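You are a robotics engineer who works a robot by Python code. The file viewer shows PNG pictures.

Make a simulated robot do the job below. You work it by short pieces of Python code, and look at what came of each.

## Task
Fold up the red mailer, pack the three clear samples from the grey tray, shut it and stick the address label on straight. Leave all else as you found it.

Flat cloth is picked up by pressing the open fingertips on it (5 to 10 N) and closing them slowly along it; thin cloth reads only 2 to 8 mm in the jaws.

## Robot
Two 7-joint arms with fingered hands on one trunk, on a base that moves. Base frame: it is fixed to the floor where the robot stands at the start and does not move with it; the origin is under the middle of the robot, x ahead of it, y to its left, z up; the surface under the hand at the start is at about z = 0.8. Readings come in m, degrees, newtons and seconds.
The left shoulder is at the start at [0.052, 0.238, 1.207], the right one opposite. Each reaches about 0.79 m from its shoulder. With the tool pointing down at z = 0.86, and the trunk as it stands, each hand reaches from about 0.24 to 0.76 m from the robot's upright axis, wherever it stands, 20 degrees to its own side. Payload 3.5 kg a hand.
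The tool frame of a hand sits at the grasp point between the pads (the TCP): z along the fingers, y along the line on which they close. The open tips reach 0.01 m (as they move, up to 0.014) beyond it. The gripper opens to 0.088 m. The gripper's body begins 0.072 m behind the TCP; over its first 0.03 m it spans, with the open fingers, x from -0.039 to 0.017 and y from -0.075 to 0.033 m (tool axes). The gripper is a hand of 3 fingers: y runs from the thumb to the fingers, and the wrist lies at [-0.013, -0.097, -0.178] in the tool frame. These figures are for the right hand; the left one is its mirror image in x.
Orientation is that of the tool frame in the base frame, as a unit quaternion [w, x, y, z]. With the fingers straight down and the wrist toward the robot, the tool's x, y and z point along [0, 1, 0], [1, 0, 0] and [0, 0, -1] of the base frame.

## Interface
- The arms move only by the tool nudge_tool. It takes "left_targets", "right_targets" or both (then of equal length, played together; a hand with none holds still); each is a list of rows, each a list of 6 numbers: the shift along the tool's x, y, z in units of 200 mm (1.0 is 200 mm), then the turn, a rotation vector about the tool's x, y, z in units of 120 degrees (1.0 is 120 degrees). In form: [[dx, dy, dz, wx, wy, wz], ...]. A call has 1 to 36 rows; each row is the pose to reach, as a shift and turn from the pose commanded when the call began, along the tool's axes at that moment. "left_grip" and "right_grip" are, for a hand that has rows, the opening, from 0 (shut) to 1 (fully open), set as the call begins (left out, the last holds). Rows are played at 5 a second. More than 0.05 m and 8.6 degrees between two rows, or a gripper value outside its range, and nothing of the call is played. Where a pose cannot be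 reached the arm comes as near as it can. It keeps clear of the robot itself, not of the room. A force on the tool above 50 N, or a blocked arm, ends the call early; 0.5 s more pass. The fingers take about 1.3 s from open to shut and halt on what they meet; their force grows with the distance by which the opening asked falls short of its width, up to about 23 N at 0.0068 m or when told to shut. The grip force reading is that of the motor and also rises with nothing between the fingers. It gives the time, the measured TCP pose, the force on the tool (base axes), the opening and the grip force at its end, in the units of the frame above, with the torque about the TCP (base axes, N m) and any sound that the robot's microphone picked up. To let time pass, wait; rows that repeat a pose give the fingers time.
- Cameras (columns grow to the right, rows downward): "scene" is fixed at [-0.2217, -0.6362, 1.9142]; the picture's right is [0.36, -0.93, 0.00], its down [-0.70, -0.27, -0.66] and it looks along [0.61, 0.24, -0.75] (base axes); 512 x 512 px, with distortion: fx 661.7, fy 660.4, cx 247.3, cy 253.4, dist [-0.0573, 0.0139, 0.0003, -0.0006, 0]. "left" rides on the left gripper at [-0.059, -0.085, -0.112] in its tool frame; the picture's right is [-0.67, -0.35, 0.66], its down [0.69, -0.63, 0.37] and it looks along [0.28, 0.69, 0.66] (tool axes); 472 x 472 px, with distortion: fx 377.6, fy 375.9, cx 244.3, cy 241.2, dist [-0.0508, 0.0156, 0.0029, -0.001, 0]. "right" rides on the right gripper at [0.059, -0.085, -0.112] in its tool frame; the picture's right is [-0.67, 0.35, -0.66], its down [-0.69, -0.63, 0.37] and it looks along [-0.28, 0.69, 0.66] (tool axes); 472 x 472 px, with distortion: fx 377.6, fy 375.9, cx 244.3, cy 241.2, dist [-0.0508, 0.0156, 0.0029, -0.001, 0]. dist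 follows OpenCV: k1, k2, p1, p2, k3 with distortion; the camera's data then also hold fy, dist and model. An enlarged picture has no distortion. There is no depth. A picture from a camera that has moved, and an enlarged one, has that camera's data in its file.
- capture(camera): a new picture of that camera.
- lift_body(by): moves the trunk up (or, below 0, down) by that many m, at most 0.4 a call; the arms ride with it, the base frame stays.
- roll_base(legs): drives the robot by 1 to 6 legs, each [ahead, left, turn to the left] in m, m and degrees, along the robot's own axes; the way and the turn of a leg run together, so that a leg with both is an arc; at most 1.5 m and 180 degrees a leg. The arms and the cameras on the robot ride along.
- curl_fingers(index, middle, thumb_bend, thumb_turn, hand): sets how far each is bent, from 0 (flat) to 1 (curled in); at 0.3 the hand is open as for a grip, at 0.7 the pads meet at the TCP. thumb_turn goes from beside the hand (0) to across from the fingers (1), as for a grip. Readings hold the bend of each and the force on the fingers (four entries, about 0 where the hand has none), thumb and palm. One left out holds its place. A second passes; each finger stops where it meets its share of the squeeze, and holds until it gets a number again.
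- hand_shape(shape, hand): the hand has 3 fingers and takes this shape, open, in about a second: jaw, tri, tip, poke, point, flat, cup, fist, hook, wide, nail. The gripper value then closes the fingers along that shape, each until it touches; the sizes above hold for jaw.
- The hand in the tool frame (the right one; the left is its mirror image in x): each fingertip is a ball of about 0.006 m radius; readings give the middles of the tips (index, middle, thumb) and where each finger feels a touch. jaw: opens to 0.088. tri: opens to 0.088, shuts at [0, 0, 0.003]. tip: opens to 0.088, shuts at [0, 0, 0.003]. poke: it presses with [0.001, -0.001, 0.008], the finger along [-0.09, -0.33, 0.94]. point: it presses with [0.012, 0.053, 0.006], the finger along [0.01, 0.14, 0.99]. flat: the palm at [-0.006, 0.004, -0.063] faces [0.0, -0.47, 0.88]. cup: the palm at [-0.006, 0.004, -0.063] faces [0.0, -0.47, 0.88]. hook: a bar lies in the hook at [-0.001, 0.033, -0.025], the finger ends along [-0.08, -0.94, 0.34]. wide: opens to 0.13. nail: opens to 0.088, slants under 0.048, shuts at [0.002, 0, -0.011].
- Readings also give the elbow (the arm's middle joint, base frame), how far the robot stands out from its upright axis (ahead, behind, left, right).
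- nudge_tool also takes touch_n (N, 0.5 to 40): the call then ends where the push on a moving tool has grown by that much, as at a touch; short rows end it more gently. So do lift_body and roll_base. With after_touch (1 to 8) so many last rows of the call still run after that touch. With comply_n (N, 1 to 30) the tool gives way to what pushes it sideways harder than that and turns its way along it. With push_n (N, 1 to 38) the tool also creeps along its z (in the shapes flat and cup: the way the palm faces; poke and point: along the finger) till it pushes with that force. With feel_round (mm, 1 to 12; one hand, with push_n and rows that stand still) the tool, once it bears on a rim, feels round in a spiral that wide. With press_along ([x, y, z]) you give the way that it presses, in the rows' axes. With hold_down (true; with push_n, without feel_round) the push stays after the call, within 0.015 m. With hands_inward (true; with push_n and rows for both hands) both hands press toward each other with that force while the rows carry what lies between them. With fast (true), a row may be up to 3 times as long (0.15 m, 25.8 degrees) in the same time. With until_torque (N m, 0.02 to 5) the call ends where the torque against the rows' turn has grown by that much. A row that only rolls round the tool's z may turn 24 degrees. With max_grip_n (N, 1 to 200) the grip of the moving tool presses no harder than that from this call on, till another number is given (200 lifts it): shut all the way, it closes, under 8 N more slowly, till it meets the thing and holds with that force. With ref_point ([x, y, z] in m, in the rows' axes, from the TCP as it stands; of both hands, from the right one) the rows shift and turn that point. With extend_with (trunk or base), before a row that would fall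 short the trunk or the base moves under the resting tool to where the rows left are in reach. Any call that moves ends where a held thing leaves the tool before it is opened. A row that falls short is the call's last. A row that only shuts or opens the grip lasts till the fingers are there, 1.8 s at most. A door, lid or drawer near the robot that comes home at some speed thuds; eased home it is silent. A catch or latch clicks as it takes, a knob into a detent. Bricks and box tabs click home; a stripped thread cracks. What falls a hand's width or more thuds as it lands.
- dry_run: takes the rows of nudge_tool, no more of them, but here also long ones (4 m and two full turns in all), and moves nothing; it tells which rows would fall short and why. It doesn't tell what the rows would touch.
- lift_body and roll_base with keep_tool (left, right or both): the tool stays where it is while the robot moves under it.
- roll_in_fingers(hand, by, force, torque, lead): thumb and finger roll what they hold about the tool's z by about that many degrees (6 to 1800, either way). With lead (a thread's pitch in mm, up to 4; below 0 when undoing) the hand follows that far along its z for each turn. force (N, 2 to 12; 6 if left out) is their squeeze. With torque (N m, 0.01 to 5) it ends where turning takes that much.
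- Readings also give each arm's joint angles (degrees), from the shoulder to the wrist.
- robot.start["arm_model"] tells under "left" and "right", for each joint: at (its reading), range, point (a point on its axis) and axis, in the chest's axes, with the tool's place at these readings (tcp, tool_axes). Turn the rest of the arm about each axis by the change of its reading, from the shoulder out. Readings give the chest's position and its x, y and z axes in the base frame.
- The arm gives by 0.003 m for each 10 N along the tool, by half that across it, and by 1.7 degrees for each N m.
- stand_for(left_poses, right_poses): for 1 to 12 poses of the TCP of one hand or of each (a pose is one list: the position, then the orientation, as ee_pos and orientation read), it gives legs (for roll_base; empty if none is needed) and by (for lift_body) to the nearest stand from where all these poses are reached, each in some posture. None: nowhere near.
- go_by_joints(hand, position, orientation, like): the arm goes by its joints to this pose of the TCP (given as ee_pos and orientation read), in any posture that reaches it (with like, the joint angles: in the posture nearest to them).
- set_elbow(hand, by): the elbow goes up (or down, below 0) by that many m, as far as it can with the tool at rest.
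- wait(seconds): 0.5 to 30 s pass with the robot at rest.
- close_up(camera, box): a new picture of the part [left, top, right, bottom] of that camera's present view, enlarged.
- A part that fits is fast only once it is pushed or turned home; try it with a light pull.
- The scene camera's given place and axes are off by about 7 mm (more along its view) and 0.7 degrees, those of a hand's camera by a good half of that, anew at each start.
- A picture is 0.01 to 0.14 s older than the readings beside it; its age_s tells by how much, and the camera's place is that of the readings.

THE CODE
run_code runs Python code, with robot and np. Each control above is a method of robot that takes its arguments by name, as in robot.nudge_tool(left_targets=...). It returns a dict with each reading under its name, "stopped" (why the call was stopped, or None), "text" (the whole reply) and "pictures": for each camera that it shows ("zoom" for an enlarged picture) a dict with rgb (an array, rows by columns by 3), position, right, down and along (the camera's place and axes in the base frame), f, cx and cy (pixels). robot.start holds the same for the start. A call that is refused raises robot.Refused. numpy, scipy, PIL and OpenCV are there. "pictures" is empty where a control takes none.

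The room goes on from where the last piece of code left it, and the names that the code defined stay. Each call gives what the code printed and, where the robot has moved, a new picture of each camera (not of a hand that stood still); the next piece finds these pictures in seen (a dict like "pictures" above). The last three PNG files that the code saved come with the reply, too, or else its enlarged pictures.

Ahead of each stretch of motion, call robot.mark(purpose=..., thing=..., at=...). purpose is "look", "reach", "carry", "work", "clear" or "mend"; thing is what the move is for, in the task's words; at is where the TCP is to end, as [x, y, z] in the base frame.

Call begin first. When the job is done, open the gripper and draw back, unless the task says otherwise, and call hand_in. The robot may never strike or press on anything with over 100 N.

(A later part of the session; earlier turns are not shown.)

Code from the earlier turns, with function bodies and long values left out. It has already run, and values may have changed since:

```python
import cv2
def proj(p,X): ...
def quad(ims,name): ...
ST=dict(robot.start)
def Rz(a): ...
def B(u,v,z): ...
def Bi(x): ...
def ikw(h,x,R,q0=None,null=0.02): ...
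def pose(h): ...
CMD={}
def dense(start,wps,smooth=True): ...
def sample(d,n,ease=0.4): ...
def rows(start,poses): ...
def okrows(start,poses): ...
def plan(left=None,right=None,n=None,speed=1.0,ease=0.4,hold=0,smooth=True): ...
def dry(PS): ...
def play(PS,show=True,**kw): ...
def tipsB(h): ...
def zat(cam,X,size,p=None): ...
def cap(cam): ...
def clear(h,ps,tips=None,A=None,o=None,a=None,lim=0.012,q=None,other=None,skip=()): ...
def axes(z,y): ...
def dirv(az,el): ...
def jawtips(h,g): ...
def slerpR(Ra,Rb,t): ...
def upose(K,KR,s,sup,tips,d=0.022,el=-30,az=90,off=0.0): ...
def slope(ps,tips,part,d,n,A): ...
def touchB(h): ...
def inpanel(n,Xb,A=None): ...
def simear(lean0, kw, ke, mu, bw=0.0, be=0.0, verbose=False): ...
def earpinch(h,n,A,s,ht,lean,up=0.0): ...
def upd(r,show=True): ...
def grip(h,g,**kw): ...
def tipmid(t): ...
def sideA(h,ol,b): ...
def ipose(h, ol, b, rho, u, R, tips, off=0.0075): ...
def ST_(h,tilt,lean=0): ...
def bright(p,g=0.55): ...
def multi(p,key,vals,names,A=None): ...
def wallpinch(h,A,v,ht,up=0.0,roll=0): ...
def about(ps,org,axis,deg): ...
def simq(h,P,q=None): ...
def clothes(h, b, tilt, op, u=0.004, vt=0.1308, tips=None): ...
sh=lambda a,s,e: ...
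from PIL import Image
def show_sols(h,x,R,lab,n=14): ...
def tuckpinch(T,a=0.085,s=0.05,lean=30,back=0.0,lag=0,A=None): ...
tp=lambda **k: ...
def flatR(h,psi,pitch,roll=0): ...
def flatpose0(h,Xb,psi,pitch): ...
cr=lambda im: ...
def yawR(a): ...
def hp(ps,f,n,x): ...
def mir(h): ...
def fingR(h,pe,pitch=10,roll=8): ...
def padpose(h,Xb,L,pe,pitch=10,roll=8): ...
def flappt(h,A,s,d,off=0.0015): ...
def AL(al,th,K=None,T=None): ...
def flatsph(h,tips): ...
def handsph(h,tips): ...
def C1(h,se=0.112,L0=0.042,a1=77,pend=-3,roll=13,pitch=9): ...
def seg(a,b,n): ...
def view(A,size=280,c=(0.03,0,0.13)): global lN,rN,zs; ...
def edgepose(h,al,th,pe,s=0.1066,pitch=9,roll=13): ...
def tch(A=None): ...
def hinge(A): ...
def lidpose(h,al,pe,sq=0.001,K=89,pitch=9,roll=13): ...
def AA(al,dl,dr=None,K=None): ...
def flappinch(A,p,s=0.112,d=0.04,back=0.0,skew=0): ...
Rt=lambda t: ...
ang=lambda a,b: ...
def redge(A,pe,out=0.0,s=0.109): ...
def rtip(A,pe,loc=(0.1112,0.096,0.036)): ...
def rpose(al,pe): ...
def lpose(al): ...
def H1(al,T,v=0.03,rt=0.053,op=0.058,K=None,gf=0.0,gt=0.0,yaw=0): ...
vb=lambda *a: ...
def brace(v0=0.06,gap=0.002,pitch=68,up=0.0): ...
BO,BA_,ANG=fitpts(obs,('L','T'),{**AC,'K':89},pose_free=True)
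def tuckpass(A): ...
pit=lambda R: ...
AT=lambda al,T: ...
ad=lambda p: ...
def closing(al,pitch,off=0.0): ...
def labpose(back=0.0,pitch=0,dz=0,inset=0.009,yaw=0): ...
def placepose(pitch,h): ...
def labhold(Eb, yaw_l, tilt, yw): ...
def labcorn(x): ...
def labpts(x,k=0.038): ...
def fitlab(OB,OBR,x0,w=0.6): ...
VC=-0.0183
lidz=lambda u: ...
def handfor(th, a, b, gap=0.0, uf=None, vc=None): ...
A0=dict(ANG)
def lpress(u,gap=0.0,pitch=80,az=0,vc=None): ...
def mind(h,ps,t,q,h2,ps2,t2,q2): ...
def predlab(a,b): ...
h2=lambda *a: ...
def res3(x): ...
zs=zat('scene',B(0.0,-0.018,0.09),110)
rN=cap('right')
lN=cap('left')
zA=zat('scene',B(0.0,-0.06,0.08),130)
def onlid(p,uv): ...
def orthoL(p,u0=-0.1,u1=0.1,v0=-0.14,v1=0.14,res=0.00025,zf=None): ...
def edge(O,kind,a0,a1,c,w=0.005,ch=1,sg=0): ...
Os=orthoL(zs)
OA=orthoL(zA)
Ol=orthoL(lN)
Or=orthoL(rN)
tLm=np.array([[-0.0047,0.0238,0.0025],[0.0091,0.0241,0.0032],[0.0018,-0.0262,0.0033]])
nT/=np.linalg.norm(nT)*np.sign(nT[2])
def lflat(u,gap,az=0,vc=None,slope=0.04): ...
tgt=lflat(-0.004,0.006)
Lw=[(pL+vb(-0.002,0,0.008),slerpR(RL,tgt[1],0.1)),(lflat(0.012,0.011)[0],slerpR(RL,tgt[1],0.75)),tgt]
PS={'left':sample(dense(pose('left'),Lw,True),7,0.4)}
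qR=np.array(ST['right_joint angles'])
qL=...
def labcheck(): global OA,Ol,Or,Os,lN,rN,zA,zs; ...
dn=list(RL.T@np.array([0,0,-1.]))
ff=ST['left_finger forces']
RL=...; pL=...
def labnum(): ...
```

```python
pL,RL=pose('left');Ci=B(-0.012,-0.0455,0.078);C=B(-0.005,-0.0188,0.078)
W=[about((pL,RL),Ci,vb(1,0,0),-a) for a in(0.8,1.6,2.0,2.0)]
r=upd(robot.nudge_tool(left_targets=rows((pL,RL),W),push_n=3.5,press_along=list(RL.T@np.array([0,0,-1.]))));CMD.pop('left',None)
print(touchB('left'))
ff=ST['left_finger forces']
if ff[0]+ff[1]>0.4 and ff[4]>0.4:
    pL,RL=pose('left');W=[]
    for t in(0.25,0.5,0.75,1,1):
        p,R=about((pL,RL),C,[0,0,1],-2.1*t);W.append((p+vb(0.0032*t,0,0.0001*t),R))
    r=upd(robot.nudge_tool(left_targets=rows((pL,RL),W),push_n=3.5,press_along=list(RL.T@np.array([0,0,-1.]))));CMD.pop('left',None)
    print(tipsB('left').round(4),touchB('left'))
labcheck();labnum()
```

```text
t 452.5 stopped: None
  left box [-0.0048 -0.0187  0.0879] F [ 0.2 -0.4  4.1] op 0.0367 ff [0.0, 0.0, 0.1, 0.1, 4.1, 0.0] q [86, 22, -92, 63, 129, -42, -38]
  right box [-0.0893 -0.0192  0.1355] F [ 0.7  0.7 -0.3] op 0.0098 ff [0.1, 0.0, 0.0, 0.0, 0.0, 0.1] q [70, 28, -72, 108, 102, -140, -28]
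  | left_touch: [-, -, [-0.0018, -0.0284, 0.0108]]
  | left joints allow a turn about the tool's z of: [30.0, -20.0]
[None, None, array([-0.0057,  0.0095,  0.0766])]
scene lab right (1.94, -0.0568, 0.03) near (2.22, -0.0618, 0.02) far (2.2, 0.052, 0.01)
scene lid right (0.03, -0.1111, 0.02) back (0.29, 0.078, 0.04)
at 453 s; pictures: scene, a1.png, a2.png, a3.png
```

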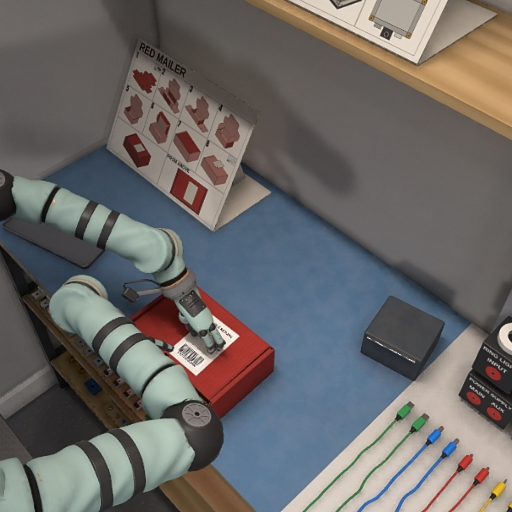

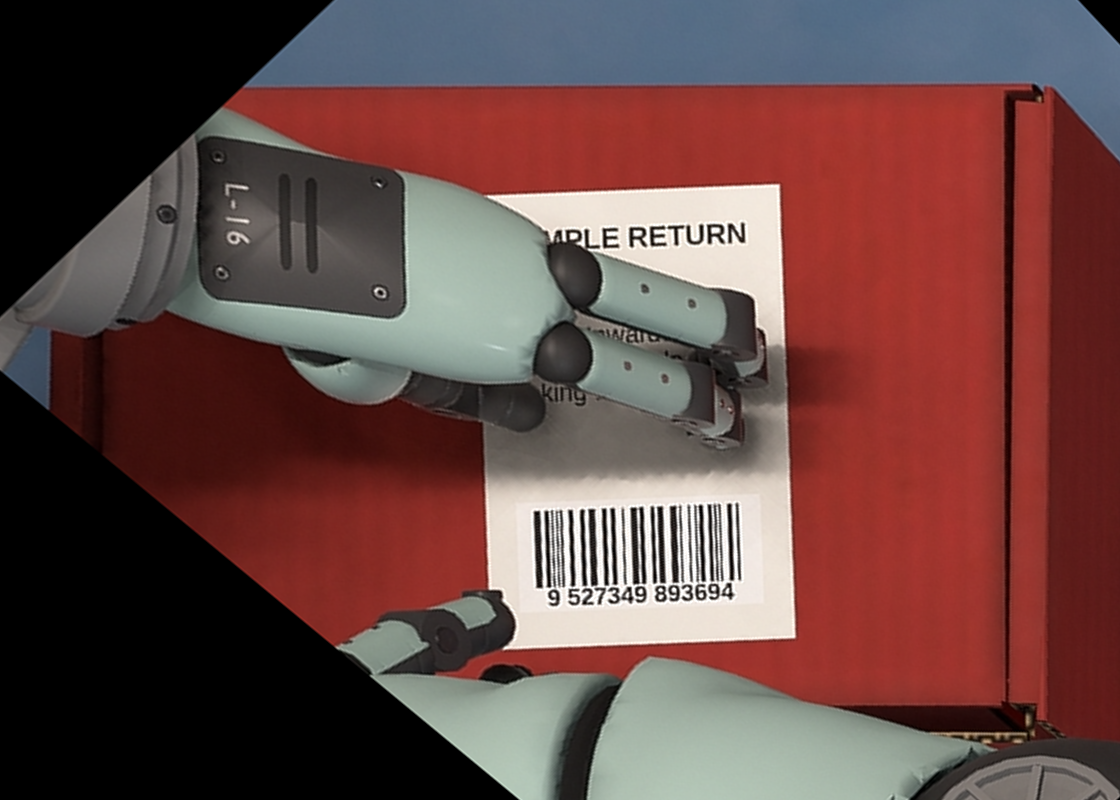

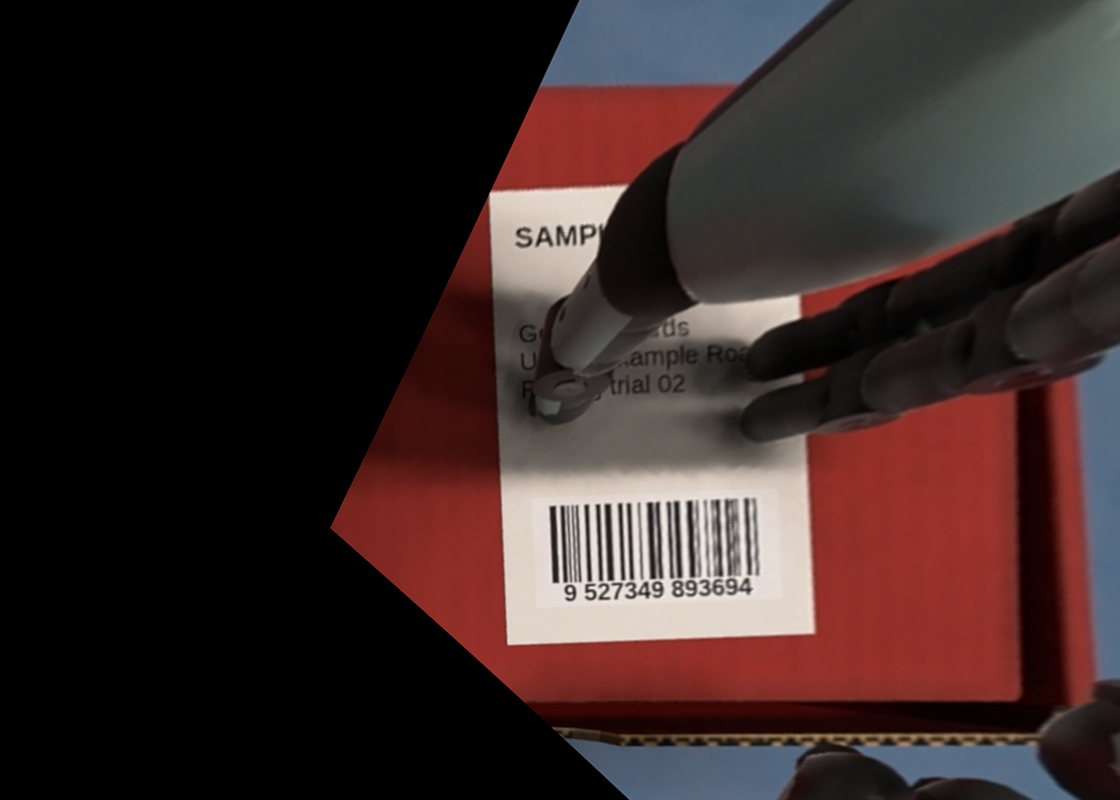

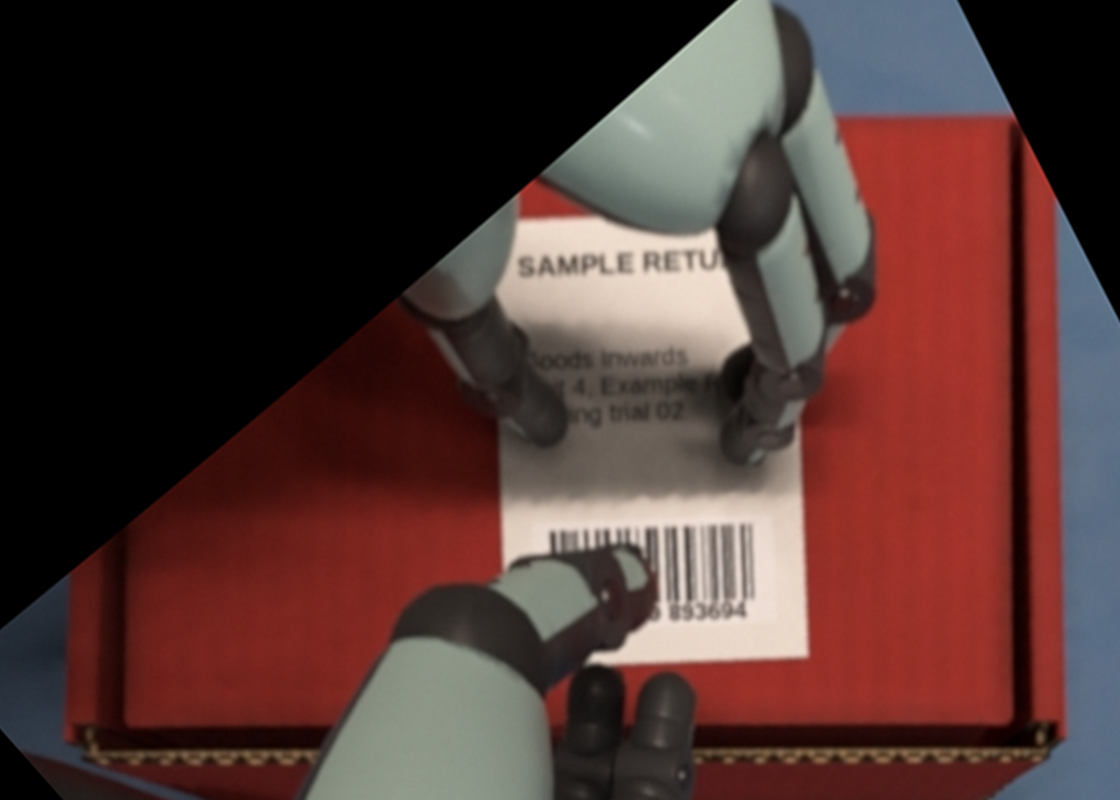

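```python
pL,RL=pose('left');Ct=B(-0.005,0.009,0.078);W=[]
for a,t in((0.5,0.0),(1.0,0.2),(1.0,0.5),(1.0,0.8),(1.0,1),(1.0,1)):
    ps=about((pL,RL),Ct,vb(1,0,0),a);p,R=about(ps,C,[0,0,1],-2.1*t);W.append((p+vb(0.0032*t,0,0.0001*t),R))
r=upd(robot.nudge_tool(left_targets=rows((pL,RL),W),push_n=4,press_along=list(RL.T@np.array([0,0,-1.]))));CMD.pop('left',None)
print(tipsB('left').round(4),touchB('left'))
labcheck();labnum()
```

```text
t 454.2 stopped: None
  left box [-0.0022 -0.0196  0.087 ] F [-0.3 -0.6  3.8] op 0.0371 ff [1.9, 0.0, 0.0, 0.1, 1.9, 0.0] q [86, 21, -90, 60, 130, -46, -40]
  right box [-0.0894 -0.0191  0.1356] F [-0.1  0.3 -0.1] op 0.0098 ff [0.0, 0.1, 0.0, 0.0, 0.0, 0.0] q [70, 27, -72, 108, 102, -140, -28]
  | left_touch: [[-0.0079, 0.0261, 0.0099], -, [-0.0034, -0.028, 0.0094]]
  | left joints allow a turn about the tool's z of: [30.0, -20.0]
[[-0.0075 -0.0433  0.0831]
 [ 0.0064 -0.044   0.0848]
 [-0.0017  0.0059  0.0847]] [array([-0.01  , -0.0456,  0.0766]), None, array([-0.0039,  0.0084,  0.0771])]
scene lab right (1.98, -0.0568, 0.02) near (2.23, -0.0618, 0.02) far (2.2, 0.052, 0.01)
scene lid right (0.03, -0.1111, 0.02) back (0.3, 0.0779, 0.04)
at 454 s; pictures: scene, a1.png, a2.png, a3.png
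```

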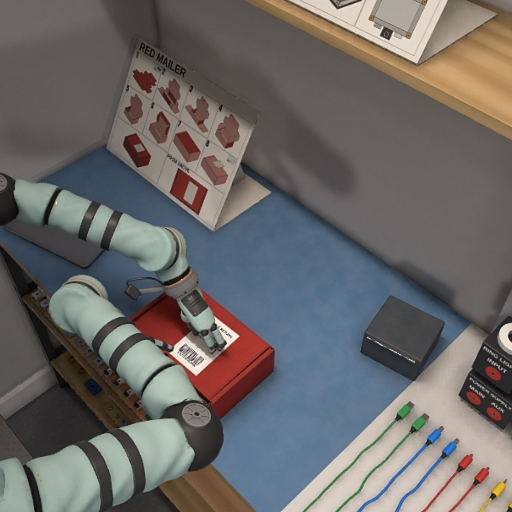

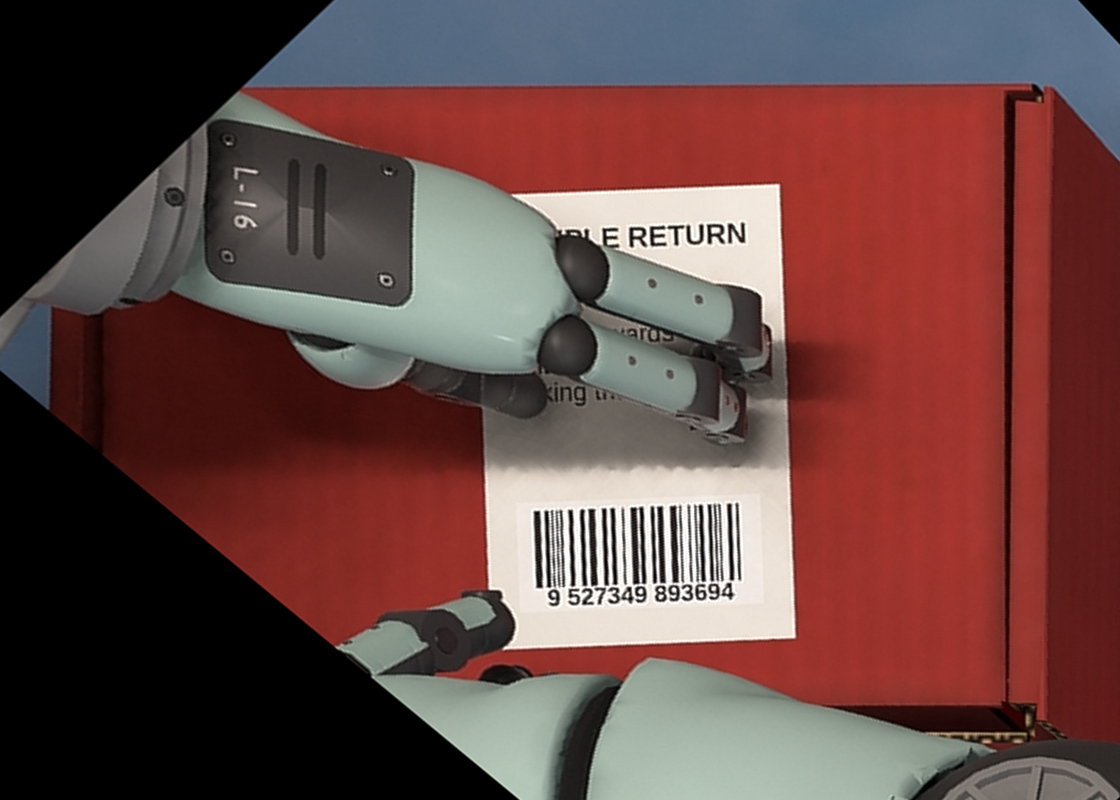

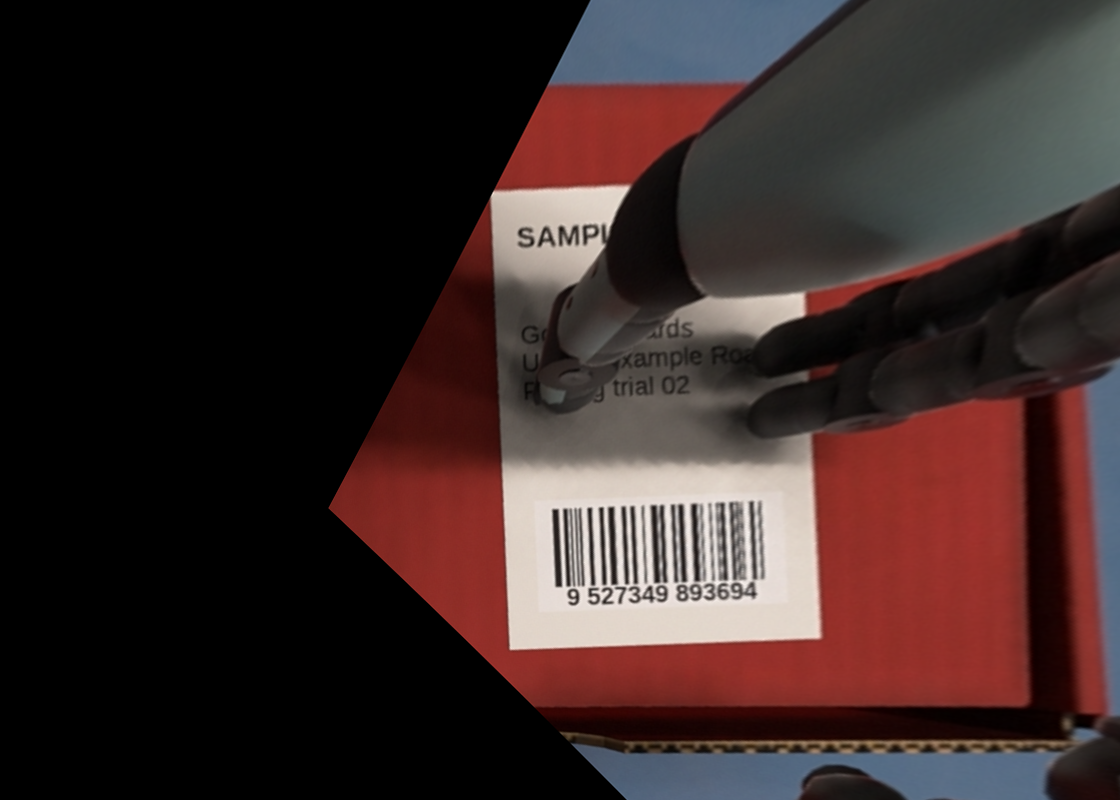

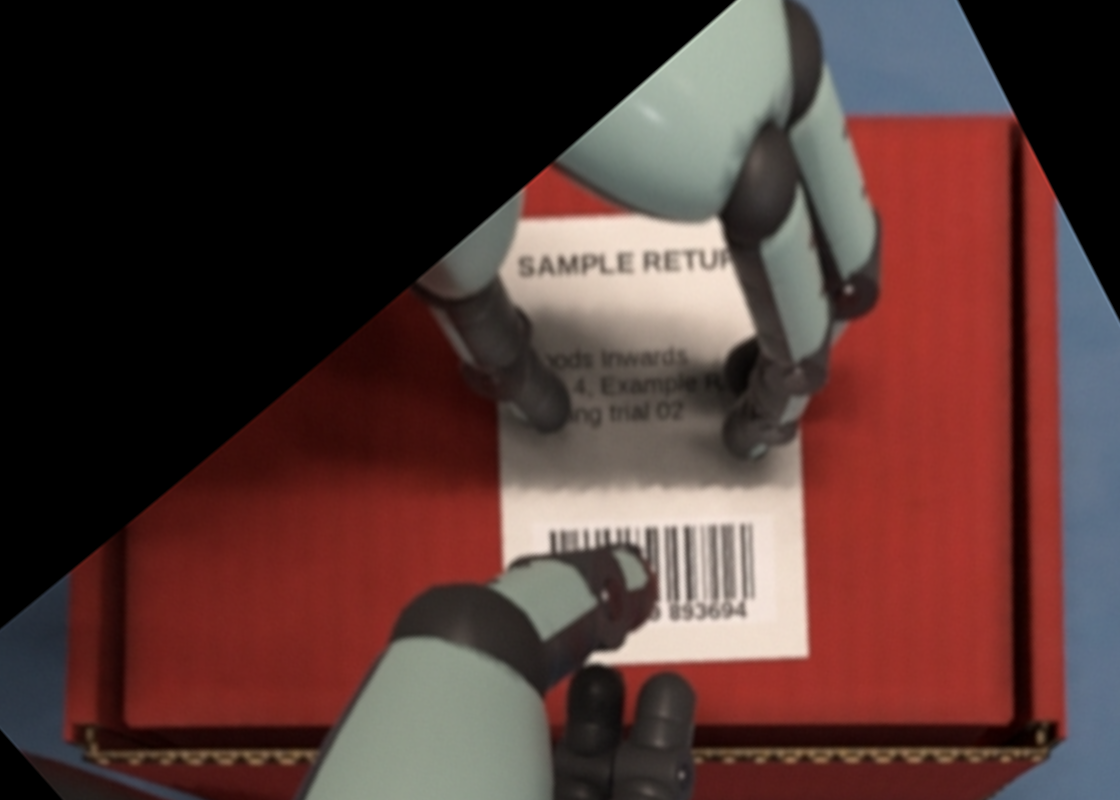

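```python
pR,RR=pose('right')
Rend=Rz(BA_)@axes(dirv(-8,-22),[0,0,-1.])
Rw=[(B(-0.125,-0.07,0.16),slerpR(RR,Rend,0.3)),(B(-0.125,-0.19,0.185),slerpR(RR,Rend,0.7)),(B(-0.10,-0.30,0.20),Rend)]
CMD.pop('right',None)
PSR=plan(right=Rw,n=10)
qL=np.array(ST['left_joint angles']);qR=np.array(ST['right_joint angles']);tO=jawtips('right',1)
for b in PSR['right']:
    qR,e=ikw('right',*b,qR);print(Bi(b[0]).round(3),qR.round(),round(e,3),mind('left',pose('left'),tLm,qL,'right',b,tO,qR),clear('right',b,tO,A0,q=qR,lim=0.02))
dry(PSR)
pL,RL=pose('left');RLw=Rz(2.1+2.0)@RL
def wp(u,dv=0): return (B(u,-0.0190+0.034*(u+0.005)+dv,0.087+0.04*(u+0.002)),RLw)
q=qL
for u in(0.02,0.044,0.0,-0.03,-0.051):
    q,e=ikw('left',*wp(u),q);print(u,q.round(),round(e,4),[Bi(wp(u)[0]+RLw@t).round(4).tolist() for t in tLm[[0,2]]])
```

```text
[-0.104 -0.035  0.145] [  70.   32.  -73.  115.  103. -139.  -26.] 0.0 ('palm', 'thumbtip', 50) {}
[-0.119 -0.056  0.155] [  70.   38.  -73.  123.  102. -138.  -25.] 0.0 ('palm', 'thumbtip', 73) {}
[-0.128 -0.082  0.164] [  68.   44.  -71.  130.  100. -136.  -26.] 0.0 ('palm', 'thumbtip', 94) {}
[-0.131 -0.114  0.172] [  64.   51.  -67.  135.   96. -133.  -33.] 0.0 ('palm', 'thumbtip', 117) {}
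[-0.13  -0.152  0.179] [  57.   60.  -61.  139.   91. -127.  -43.] 0.0 ('index', 'thumbtip', 144) {}
[-0.125 -0.188  0.185] [  50.   68.  -53.  140.   86. -117.  -56.] 0.0 ('index', 'middletip', 163) {}
[-0.12  -0.222  0.19 ] [  44.   75.  -47.  140.   82. -106.  -67.] 0.0 ('index', 'middletip', 182) {}
[-0.113 -0.253  0.194] [ 39.  82. -41. 138.  79. -95. -77.] 0.0 ('index', 'middletip', 203) {}
[-0.106 -0.279  0.198] [ 34.  87. -38. 135.  78. -85. -85.] 0.0 ('index', 'middletip', 222) {}
[-0.1 -0.3  0.2] [ 31.  91. -35. 133.  78. -78. -91.] 0.0 ('index', 'middletip', 237) {}
dry: every row is in reach
right fingertips at the last pose, as now bent (base frame): [[0.178, -0.514, 0.99], [0.185, -0.502, 0.99], [0.186, -0.513, 1.012]]
0.02 [ 85.  17. -88.  52. 131. -48. -40.] 0.0 [[0.0165, -0.0421, 0.0851], [0.021, 0.0081, 0.0846]]
0.044 [ 84.  12. -83.  38. 135. -55. -47.] 0.0 [[0.0405, -0.0413, 0.0861], [0.045, 0.0089, 0.0855]]
0.0 [ 85.  21. -90.  60. 126. -43. -35.] 0.0 [[-0.0035, -0.0428, 0.0843], [0.001, 0.0074, 0.0838]]
-0.03 [ 87.  24. -94.  71. 120. -37. -27.] 0.0 [[-0.0335, -0.0438, 0.0831], [-0.029, 0.0064, 0.0826]]
-0.051 [ 89.  25. -98.  77. 115. -32. -21.] 0.0 [[-0.0545, -0.0445, 0.0823], [-0.05, 0.0057, 0.0817]]
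at 454 s; pictures: scene
```

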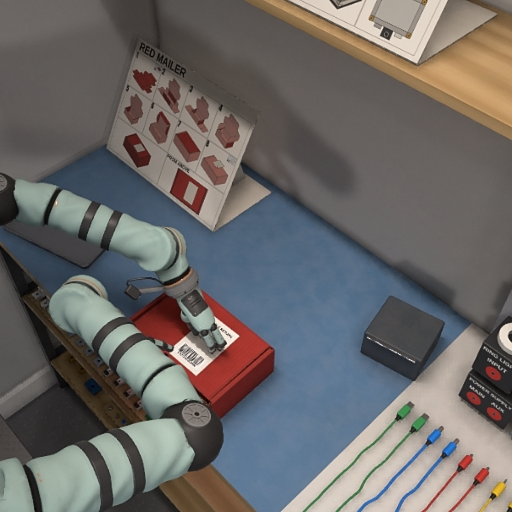

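```python
Rw=[(B(-0.118,-0.07,0.16),slerpR(RR,Rend,0.3)),(B(-0.108,-0.19,0.185),slerpR(RR,Rend,0.7)),(B(-0.08,-0.31,0.20),Rend)]
PSR=plan(right=Rw,n=10)
robot.mark(purpose='clear',thing='address label',at=[float(x) for x in Rw[-1][0]])
r=play(PSR,right_grip=1.0)
pL,RL=pose('left');u0=Bi(pL)[0];RLw=RL
def wrow(u): return (pL+vb(u-u0,0.034*(u-u0),0.04*(u-u0)),RLw)
W=[wrow(u) for u in(u0,u0+0.002,0.006,0.014,0.022,0.030,0.037,0.042,0.045,0.045)]
robot.mark(purpose='work',thing='address label',at=[float(x) for x in W[-1][0]])
r=upd(robot.nudge_tool(left_targets=rows((pL,RL),W),push_n=7,press_along=list(RL.T@np.array([0,0,-1.]))));CMD.pop('left',None)
print(touchB('left'))
labcheck();labnum()
```

```text
t 457.4 stopped: None
  left box [-0.0018 -0.02    0.0871] F [0.  1.4 4.5] op 0.0376 ff [3.4, 0.0, 0.0, 0.0, 0.6, 0.0] q [86, 21, -90, 60, 130, -46, -40]
  right box [-0.0796 -0.3121  0.1999] F [ 1.2  0.1 -0.5] op 0.0816 ff [0.1, 0.0, 0.0, 0.1, 0.0, 0.0] q [26, 83, -25, 128, 81, -86, -96]
  | left_touch: [[-0.0082, 0.0259, 0.0098], -, [-0.0031, -0.0275, 0.0097]]
  | right joints allow a turn about the tool's z of: [260.0, -190.0]
  err right 0.0021 0.1 rows 10
t 460.0 stopped: None
  left box [ 0.044  -0.0179  0.0888] F [-1.2  0.8  6. ] op 0.0379 ff [0.1, 0.0, 0.0, 0.1, 5.3, 0.0] q [84, 10, -81, 34, 138, -60, -52]
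  right box [-0.0799 -0.3122  0.2   ] F [ 0.6  0.6 -0.3] op 0.0816 ff [0.1, 0.0, 0.0, 0.1, 0.0, 0.0] q [26, 83, -25, 128, 81, -86, -96]
  | left_touch: [-, -, [-0.0024, -0.0292, 0.0097]]
  | left joints allow a turn about the tool's z of: [0.0, -30.0]
[None, None, array([0.0433, 0.0113, 0.0787])]
scene lab right (2.01, -0.0567, 0.02) near (2.23, -0.0617, 0.02) far (7.41, 0.0498, 2.61)
scene lid right (0.02, -0.1111, 0.02) back (0.23, 0.0781, 0.08)
at 461 s; pictures: scene, right, left, a1.png, a2.png, a3.png
```

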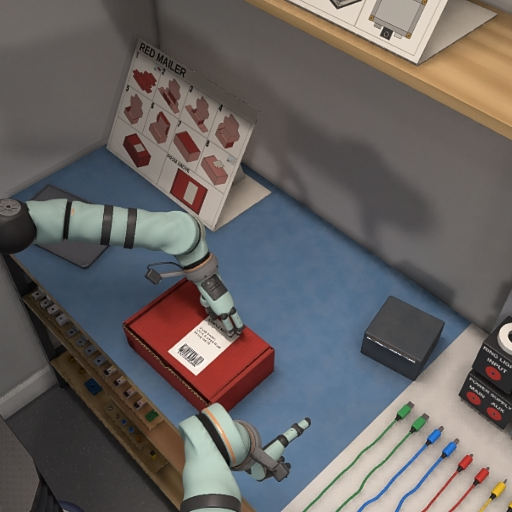

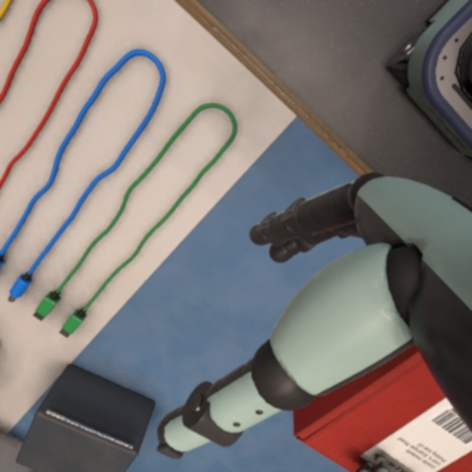

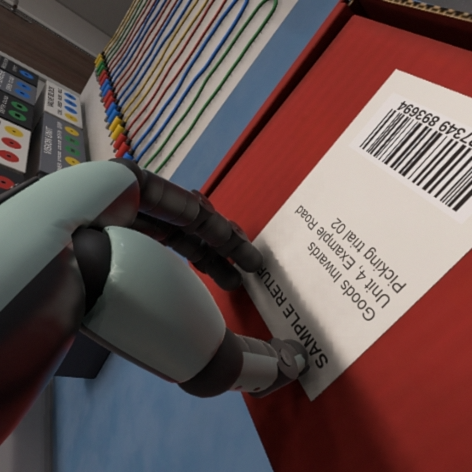

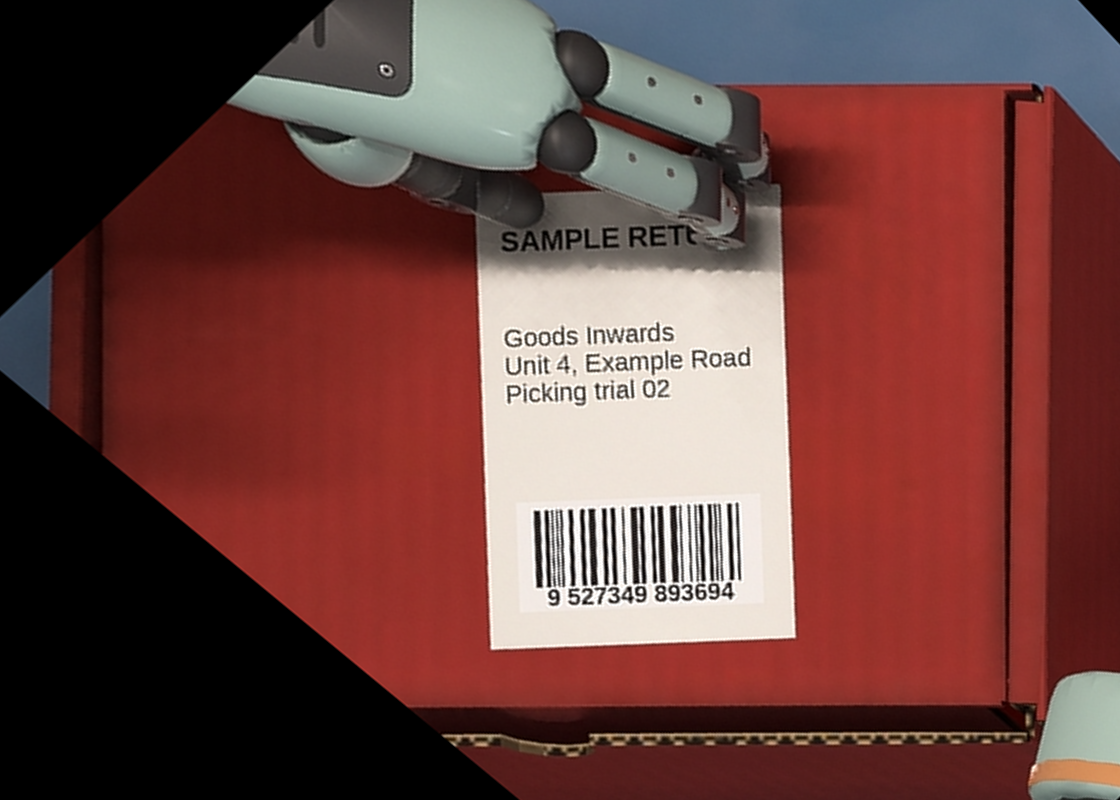

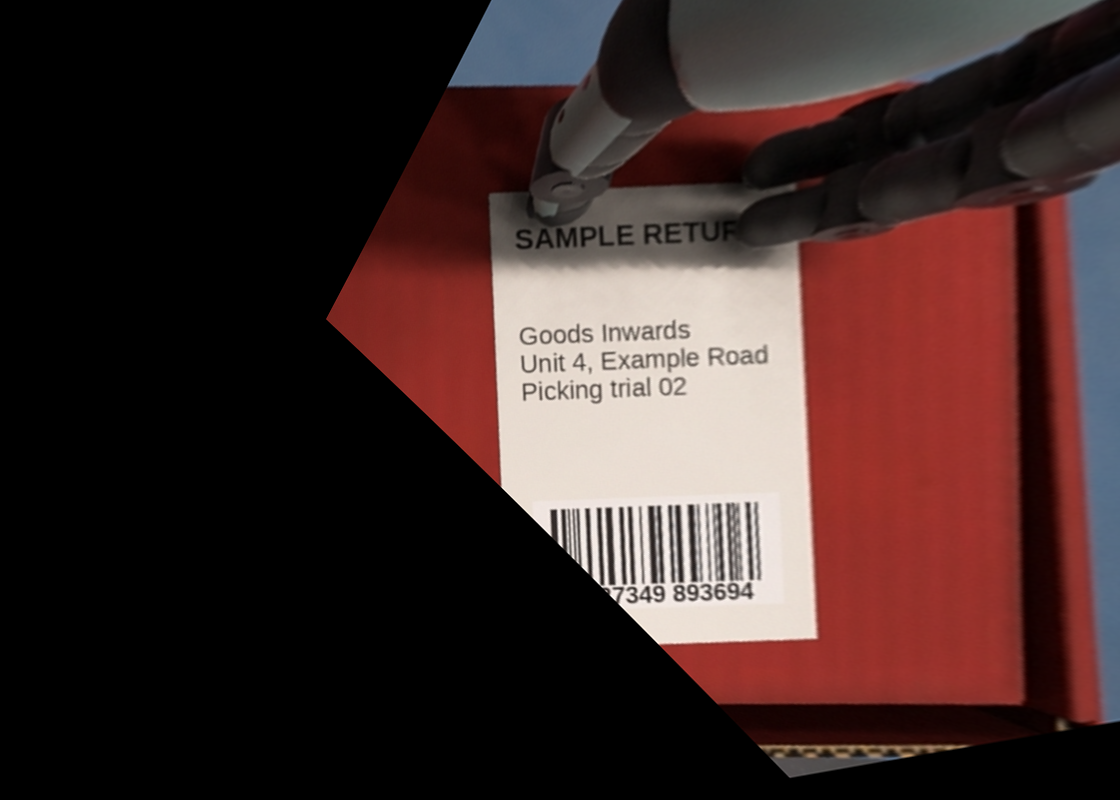

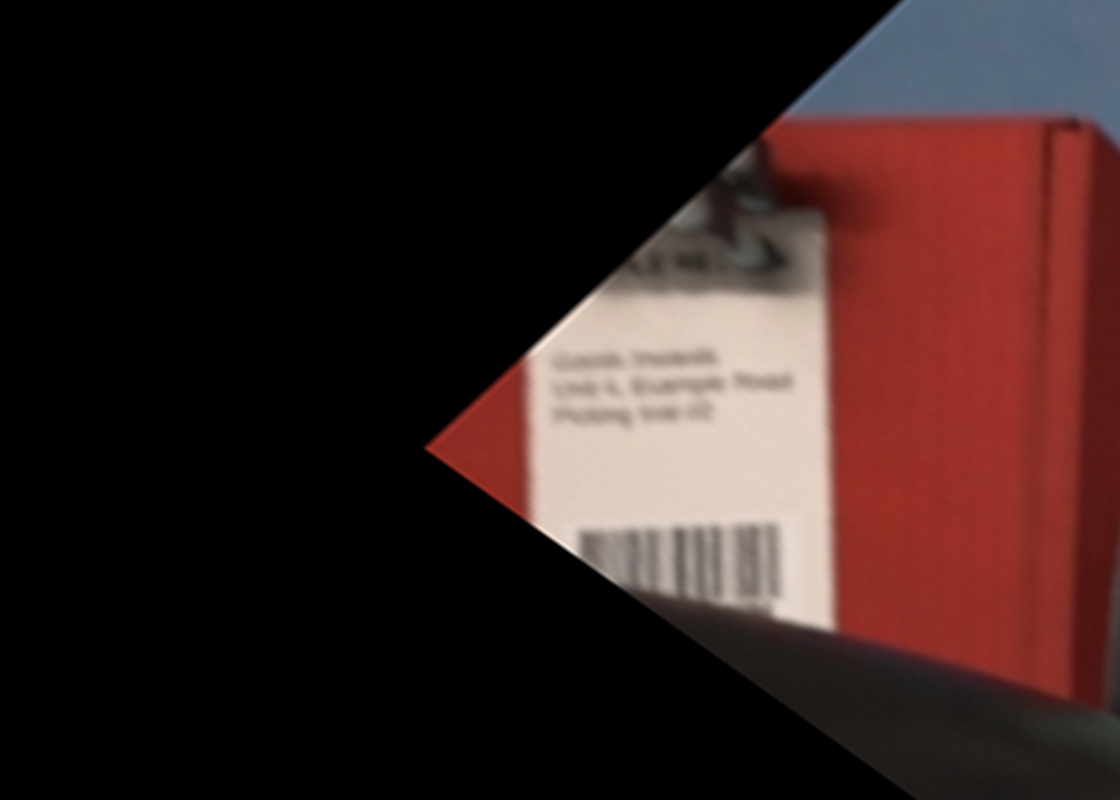

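```python
pL,RL=pose('left');u0=Bi(pL)[0];Ct=B(0.043,0.011,0.079)
pL2,RL2=about((pL,RL),Ct,vb(1,0,0),0.5)
def wrow(u): return (pL2+vb(u-u0,0.034*(u-u0),0.04*(u-u0)),RL2)
W=[wrow(u) for u in(u0,0.041,0.035,0.026,0.016,0.006,-0.004,-0.014,-0.023,-0.031,-0.038,-0.043,-0.046,-0.046,-0.046)]
robot.mark(purpose='work',thing='address label',at=[float(x) for x in W[-1][0]])
r=upd(robot.nudge_tool(left_targets=rows((pL,RL),W),push_n=7,press_along=list(RL.T@np.array([0,0,-1.]))));CMD.pop('left',None)
print(touchB('left'))
labcheck()
print('lab right',edge(Os,'v',-0.01,0.045,-0.056),'far',edge(Os,'u',-0.05,0.015,0.053))
print('scene lid right',edge(OA,'v',-0.06,0.07,-0.111,0.004,0,-1),'back',edge(OA,'u',-0.105,0.05,0.079,0.005,0))
```

```text
t 464.4 stopped: None
  left box [-0.0441 -0.021   0.0868] F [2.5 0.8 6.9] op 0.0378 ff [6.7, 0.0, 0.0, 0.0, 0.2, 0.1] q [87, 26, -93, 75, 119, -39, -28]
  right box [-0.0796 -0.3121  0.1999] F [ 0.  -0.1  0.8] op 0.0816 ff [0.0, 0.0, 0.1, 0.0, 0.1, 0.0] q [26, 83, -25, 128, 81, -86, -96]
  | left_mean force: [1.96, -1.02, 6.44]
  | left_touch: [[-0.008, 0.0255, 0.009], -, -]
  | right_mean force: [0.27, 0.18, 0.07]
  | left joints allow a turn about the tool's z of: [50.0, -10.0]
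[array([-0.0521, -0.0463,  0.0772]), None, None]
lab right (2.04, -0.0567, 0.03) far (2.19, 0.052, 0.01)
scene lid right (0.03, -0.1111, 0.02) back (0.29, 0.0779, 0.04)
at 465 s; pictures: scene, left, a1.png, a2.png, a3.png
```

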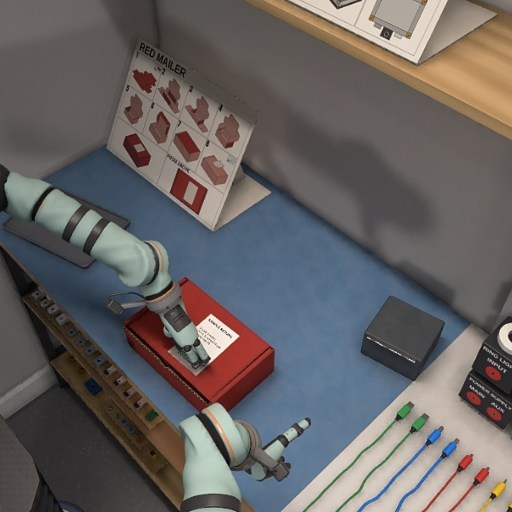

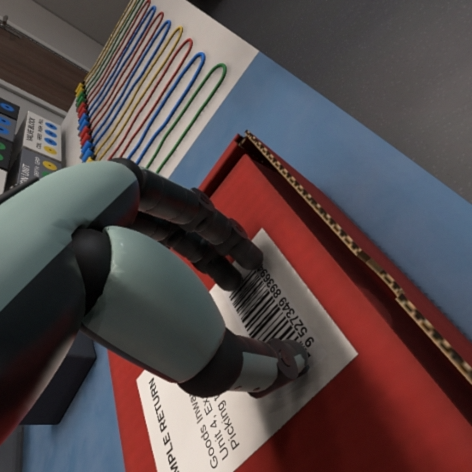

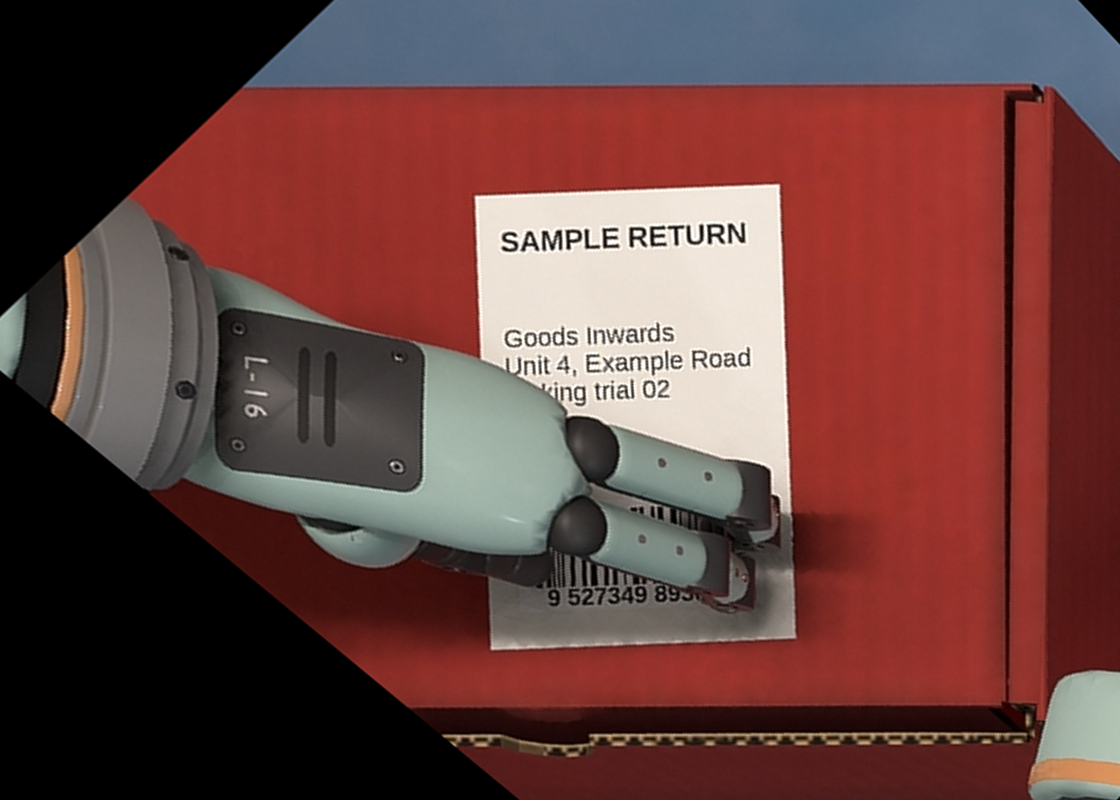

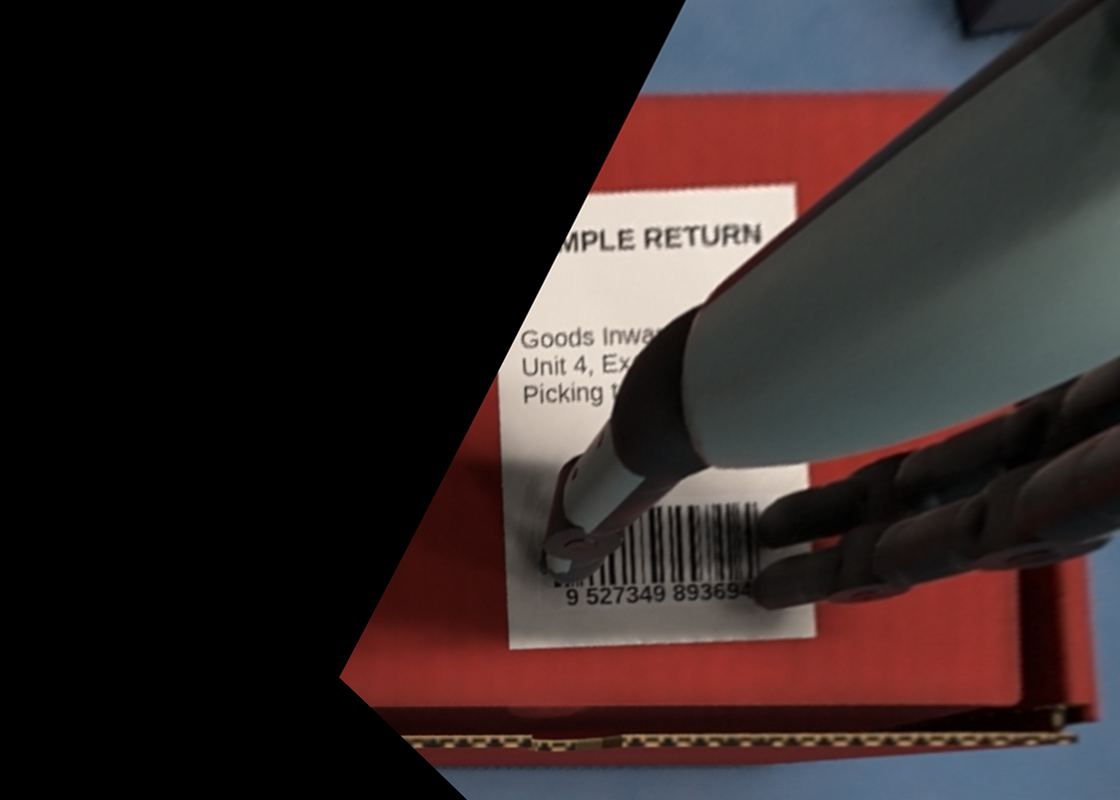

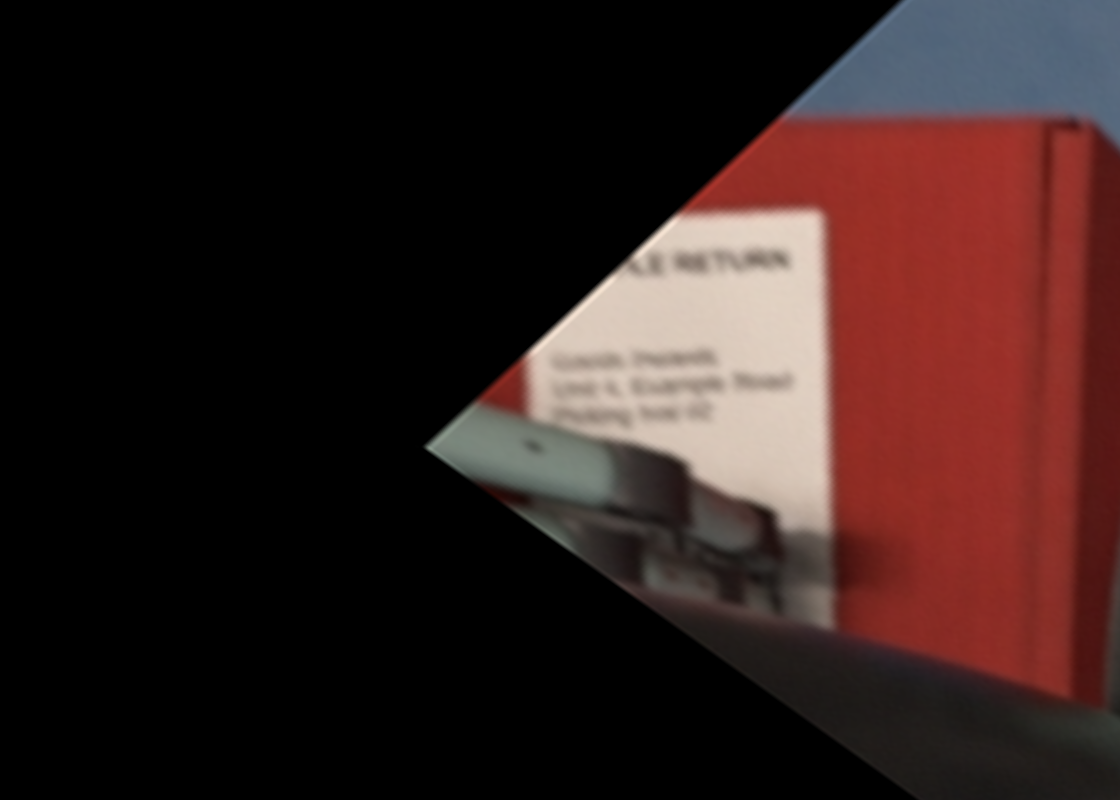

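```python
pL,RL=pose('left');Ci=B(-0.052,-0.046,0.077)
W=[about((pL,RL),Ci,vb(1,0,0),-a) for a in(0.7,1.3,1.3,1.3)]
robot.mark(purpose='work',thing='address label',at=[float(x) for x in W[-1][0]])
r=upd(robot.nudge_tool(left_targets=rows((pL,RL),W),push_n=7,press_along=list(RL.T@np.array([0,0,-1.]))));CMD.pop('left',None)
print(touchB('left'))
pL,RL=pose('left');RE=Rz(BA_)@axes(dirv(0,-72),[0,-1,0])
Lw=[(pL+vb(0,0.002,0.035),RL),(B(-0.065,0.06,0.185),slerpR(RL,RE,0.5)),(B(-0.10,0.19,0.22),RE)]
PS={'left':sample(dense((pL,RL),Lw,True),9,0.4)}
assert okrows((pL,RL),PS['left'])
qL=np.array(ST['left_joint angles'])
ok=True
for a in PS['left']:
    qL,e=ikw('left',*a,qL);print(Bi(a[0]).round(3),qL.round(),round(e,3));ok&=e<0.003
if ok:
    robot.mark(purpose='clear',thing='red mailer',at=[float(x) for x in Lw[-1][0]])
    r=play(PS,left_grip=1.0)
    labcheck();labnum()
    zf=zat('scene',B(0,0,0.05),190);Image.fromarray(zf['rgb']).resize((1024,1024),Image.LANCZOS).save('a2.png')
    quad([bright(lN,0.7),bright(rN,0.7)],'a3.png')
```

```text
t 466.6 stopped: None
  left box [-0.0455 -0.0216  0.0863] F [0.9 0.3 4.7] op 0.0382 ff [0.7, 0.0, 0.0, 0.0, 4.2, 0.0] q [86, 26, -92, 75, 119, -38, -28]
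  right box [-0.0793 -0.3122  0.1997] F [-0.3  0.1  0. ] op 0.0816 ff [0.1, 0.0, 0.0, 0.1, 0.0, 0.0] q [26, 83, -25, 128, 81, -86, -96]
  | left_mean force: [-0.08, 0.31, 6.86]
  | left_touch: [[-0.0085, 0.0261, 0.0102], -, [-0.0028, -0.0278, 0.0092]]
  | right_mean force: [-0.03, -0.4, -0.08]
  | left joints allow a turn about the tool's z of: [50.0, -10.0]
[array([-0.0539, -0.0476,  0.0758]), None, array([-0.0466,  0.0061,  0.0765])]
[-0.045 -0.021  0.11 ] [ 88.  27. -92.  77. 120. -40. -26.] 0.0
[-0.046 -0.015  0.134] [ 91.  30. -92.  81. 119. -40. -23.] 0.0
[-0.052  0.008  0.157] [ 94.  36. -93.  89. 115. -38. -19.] 0.0
[-0.061  0.043  0.177] [ 96.  44. -94.  98. 111. -36. -16.] 0.0
[-0.069  0.076  0.192] [ 97.  51. -95. 106. 108. -36. -15.] 0.0
[-0.078  0.108  0.204] [ 97.  58. -95. 112. 106. -35. -15.] 0.0
[-0.086  0.139  0.213] [ 97.  65. -95. 117. 105. -35. -16.] 0.0
[-0.094  0.167  0.218] [ 96.  71. -95. 121. 106. -36. -19.] 0.0
[-0.1   0.19  0.22] [ 95.  76. -94. 123. 106. -35. -22.] 0.0
t 468.9 stopped: None
  left box [-0.1007  0.1896  0.218 ] F [-0.1  0.1 -0.7] op 0.0806 ff [0.0, 0.0, 0.1, 0.0, 0.0, 0.0] q [96, 76, -96, 124, 106, -34, -23]
  right box [-0.079  -0.311   0.2018] F [-0.1  0.5  0.5] op 0.0816 ff [0.0, 0.0, 0.0, 0.0, 0.0, 0.0] q [26, 83, -25, 128, 81, -86, -96]
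  | left joints allow a turn about the tool's z of: [240.0, 0.0]
  err left 0.0022 0.3 rows 9
scene lab right (2.02, -0.0567, 0.03) near (2.22, -0.0618, 0.02) far (2.21, 0.0519, 0.01)
scene lid right (0.02, -0.1111, 0.02) back (0.28, 0.0779, 0.05)
at 472 s; pictures: scene, left, a1.png, a2.png, a3.png
```

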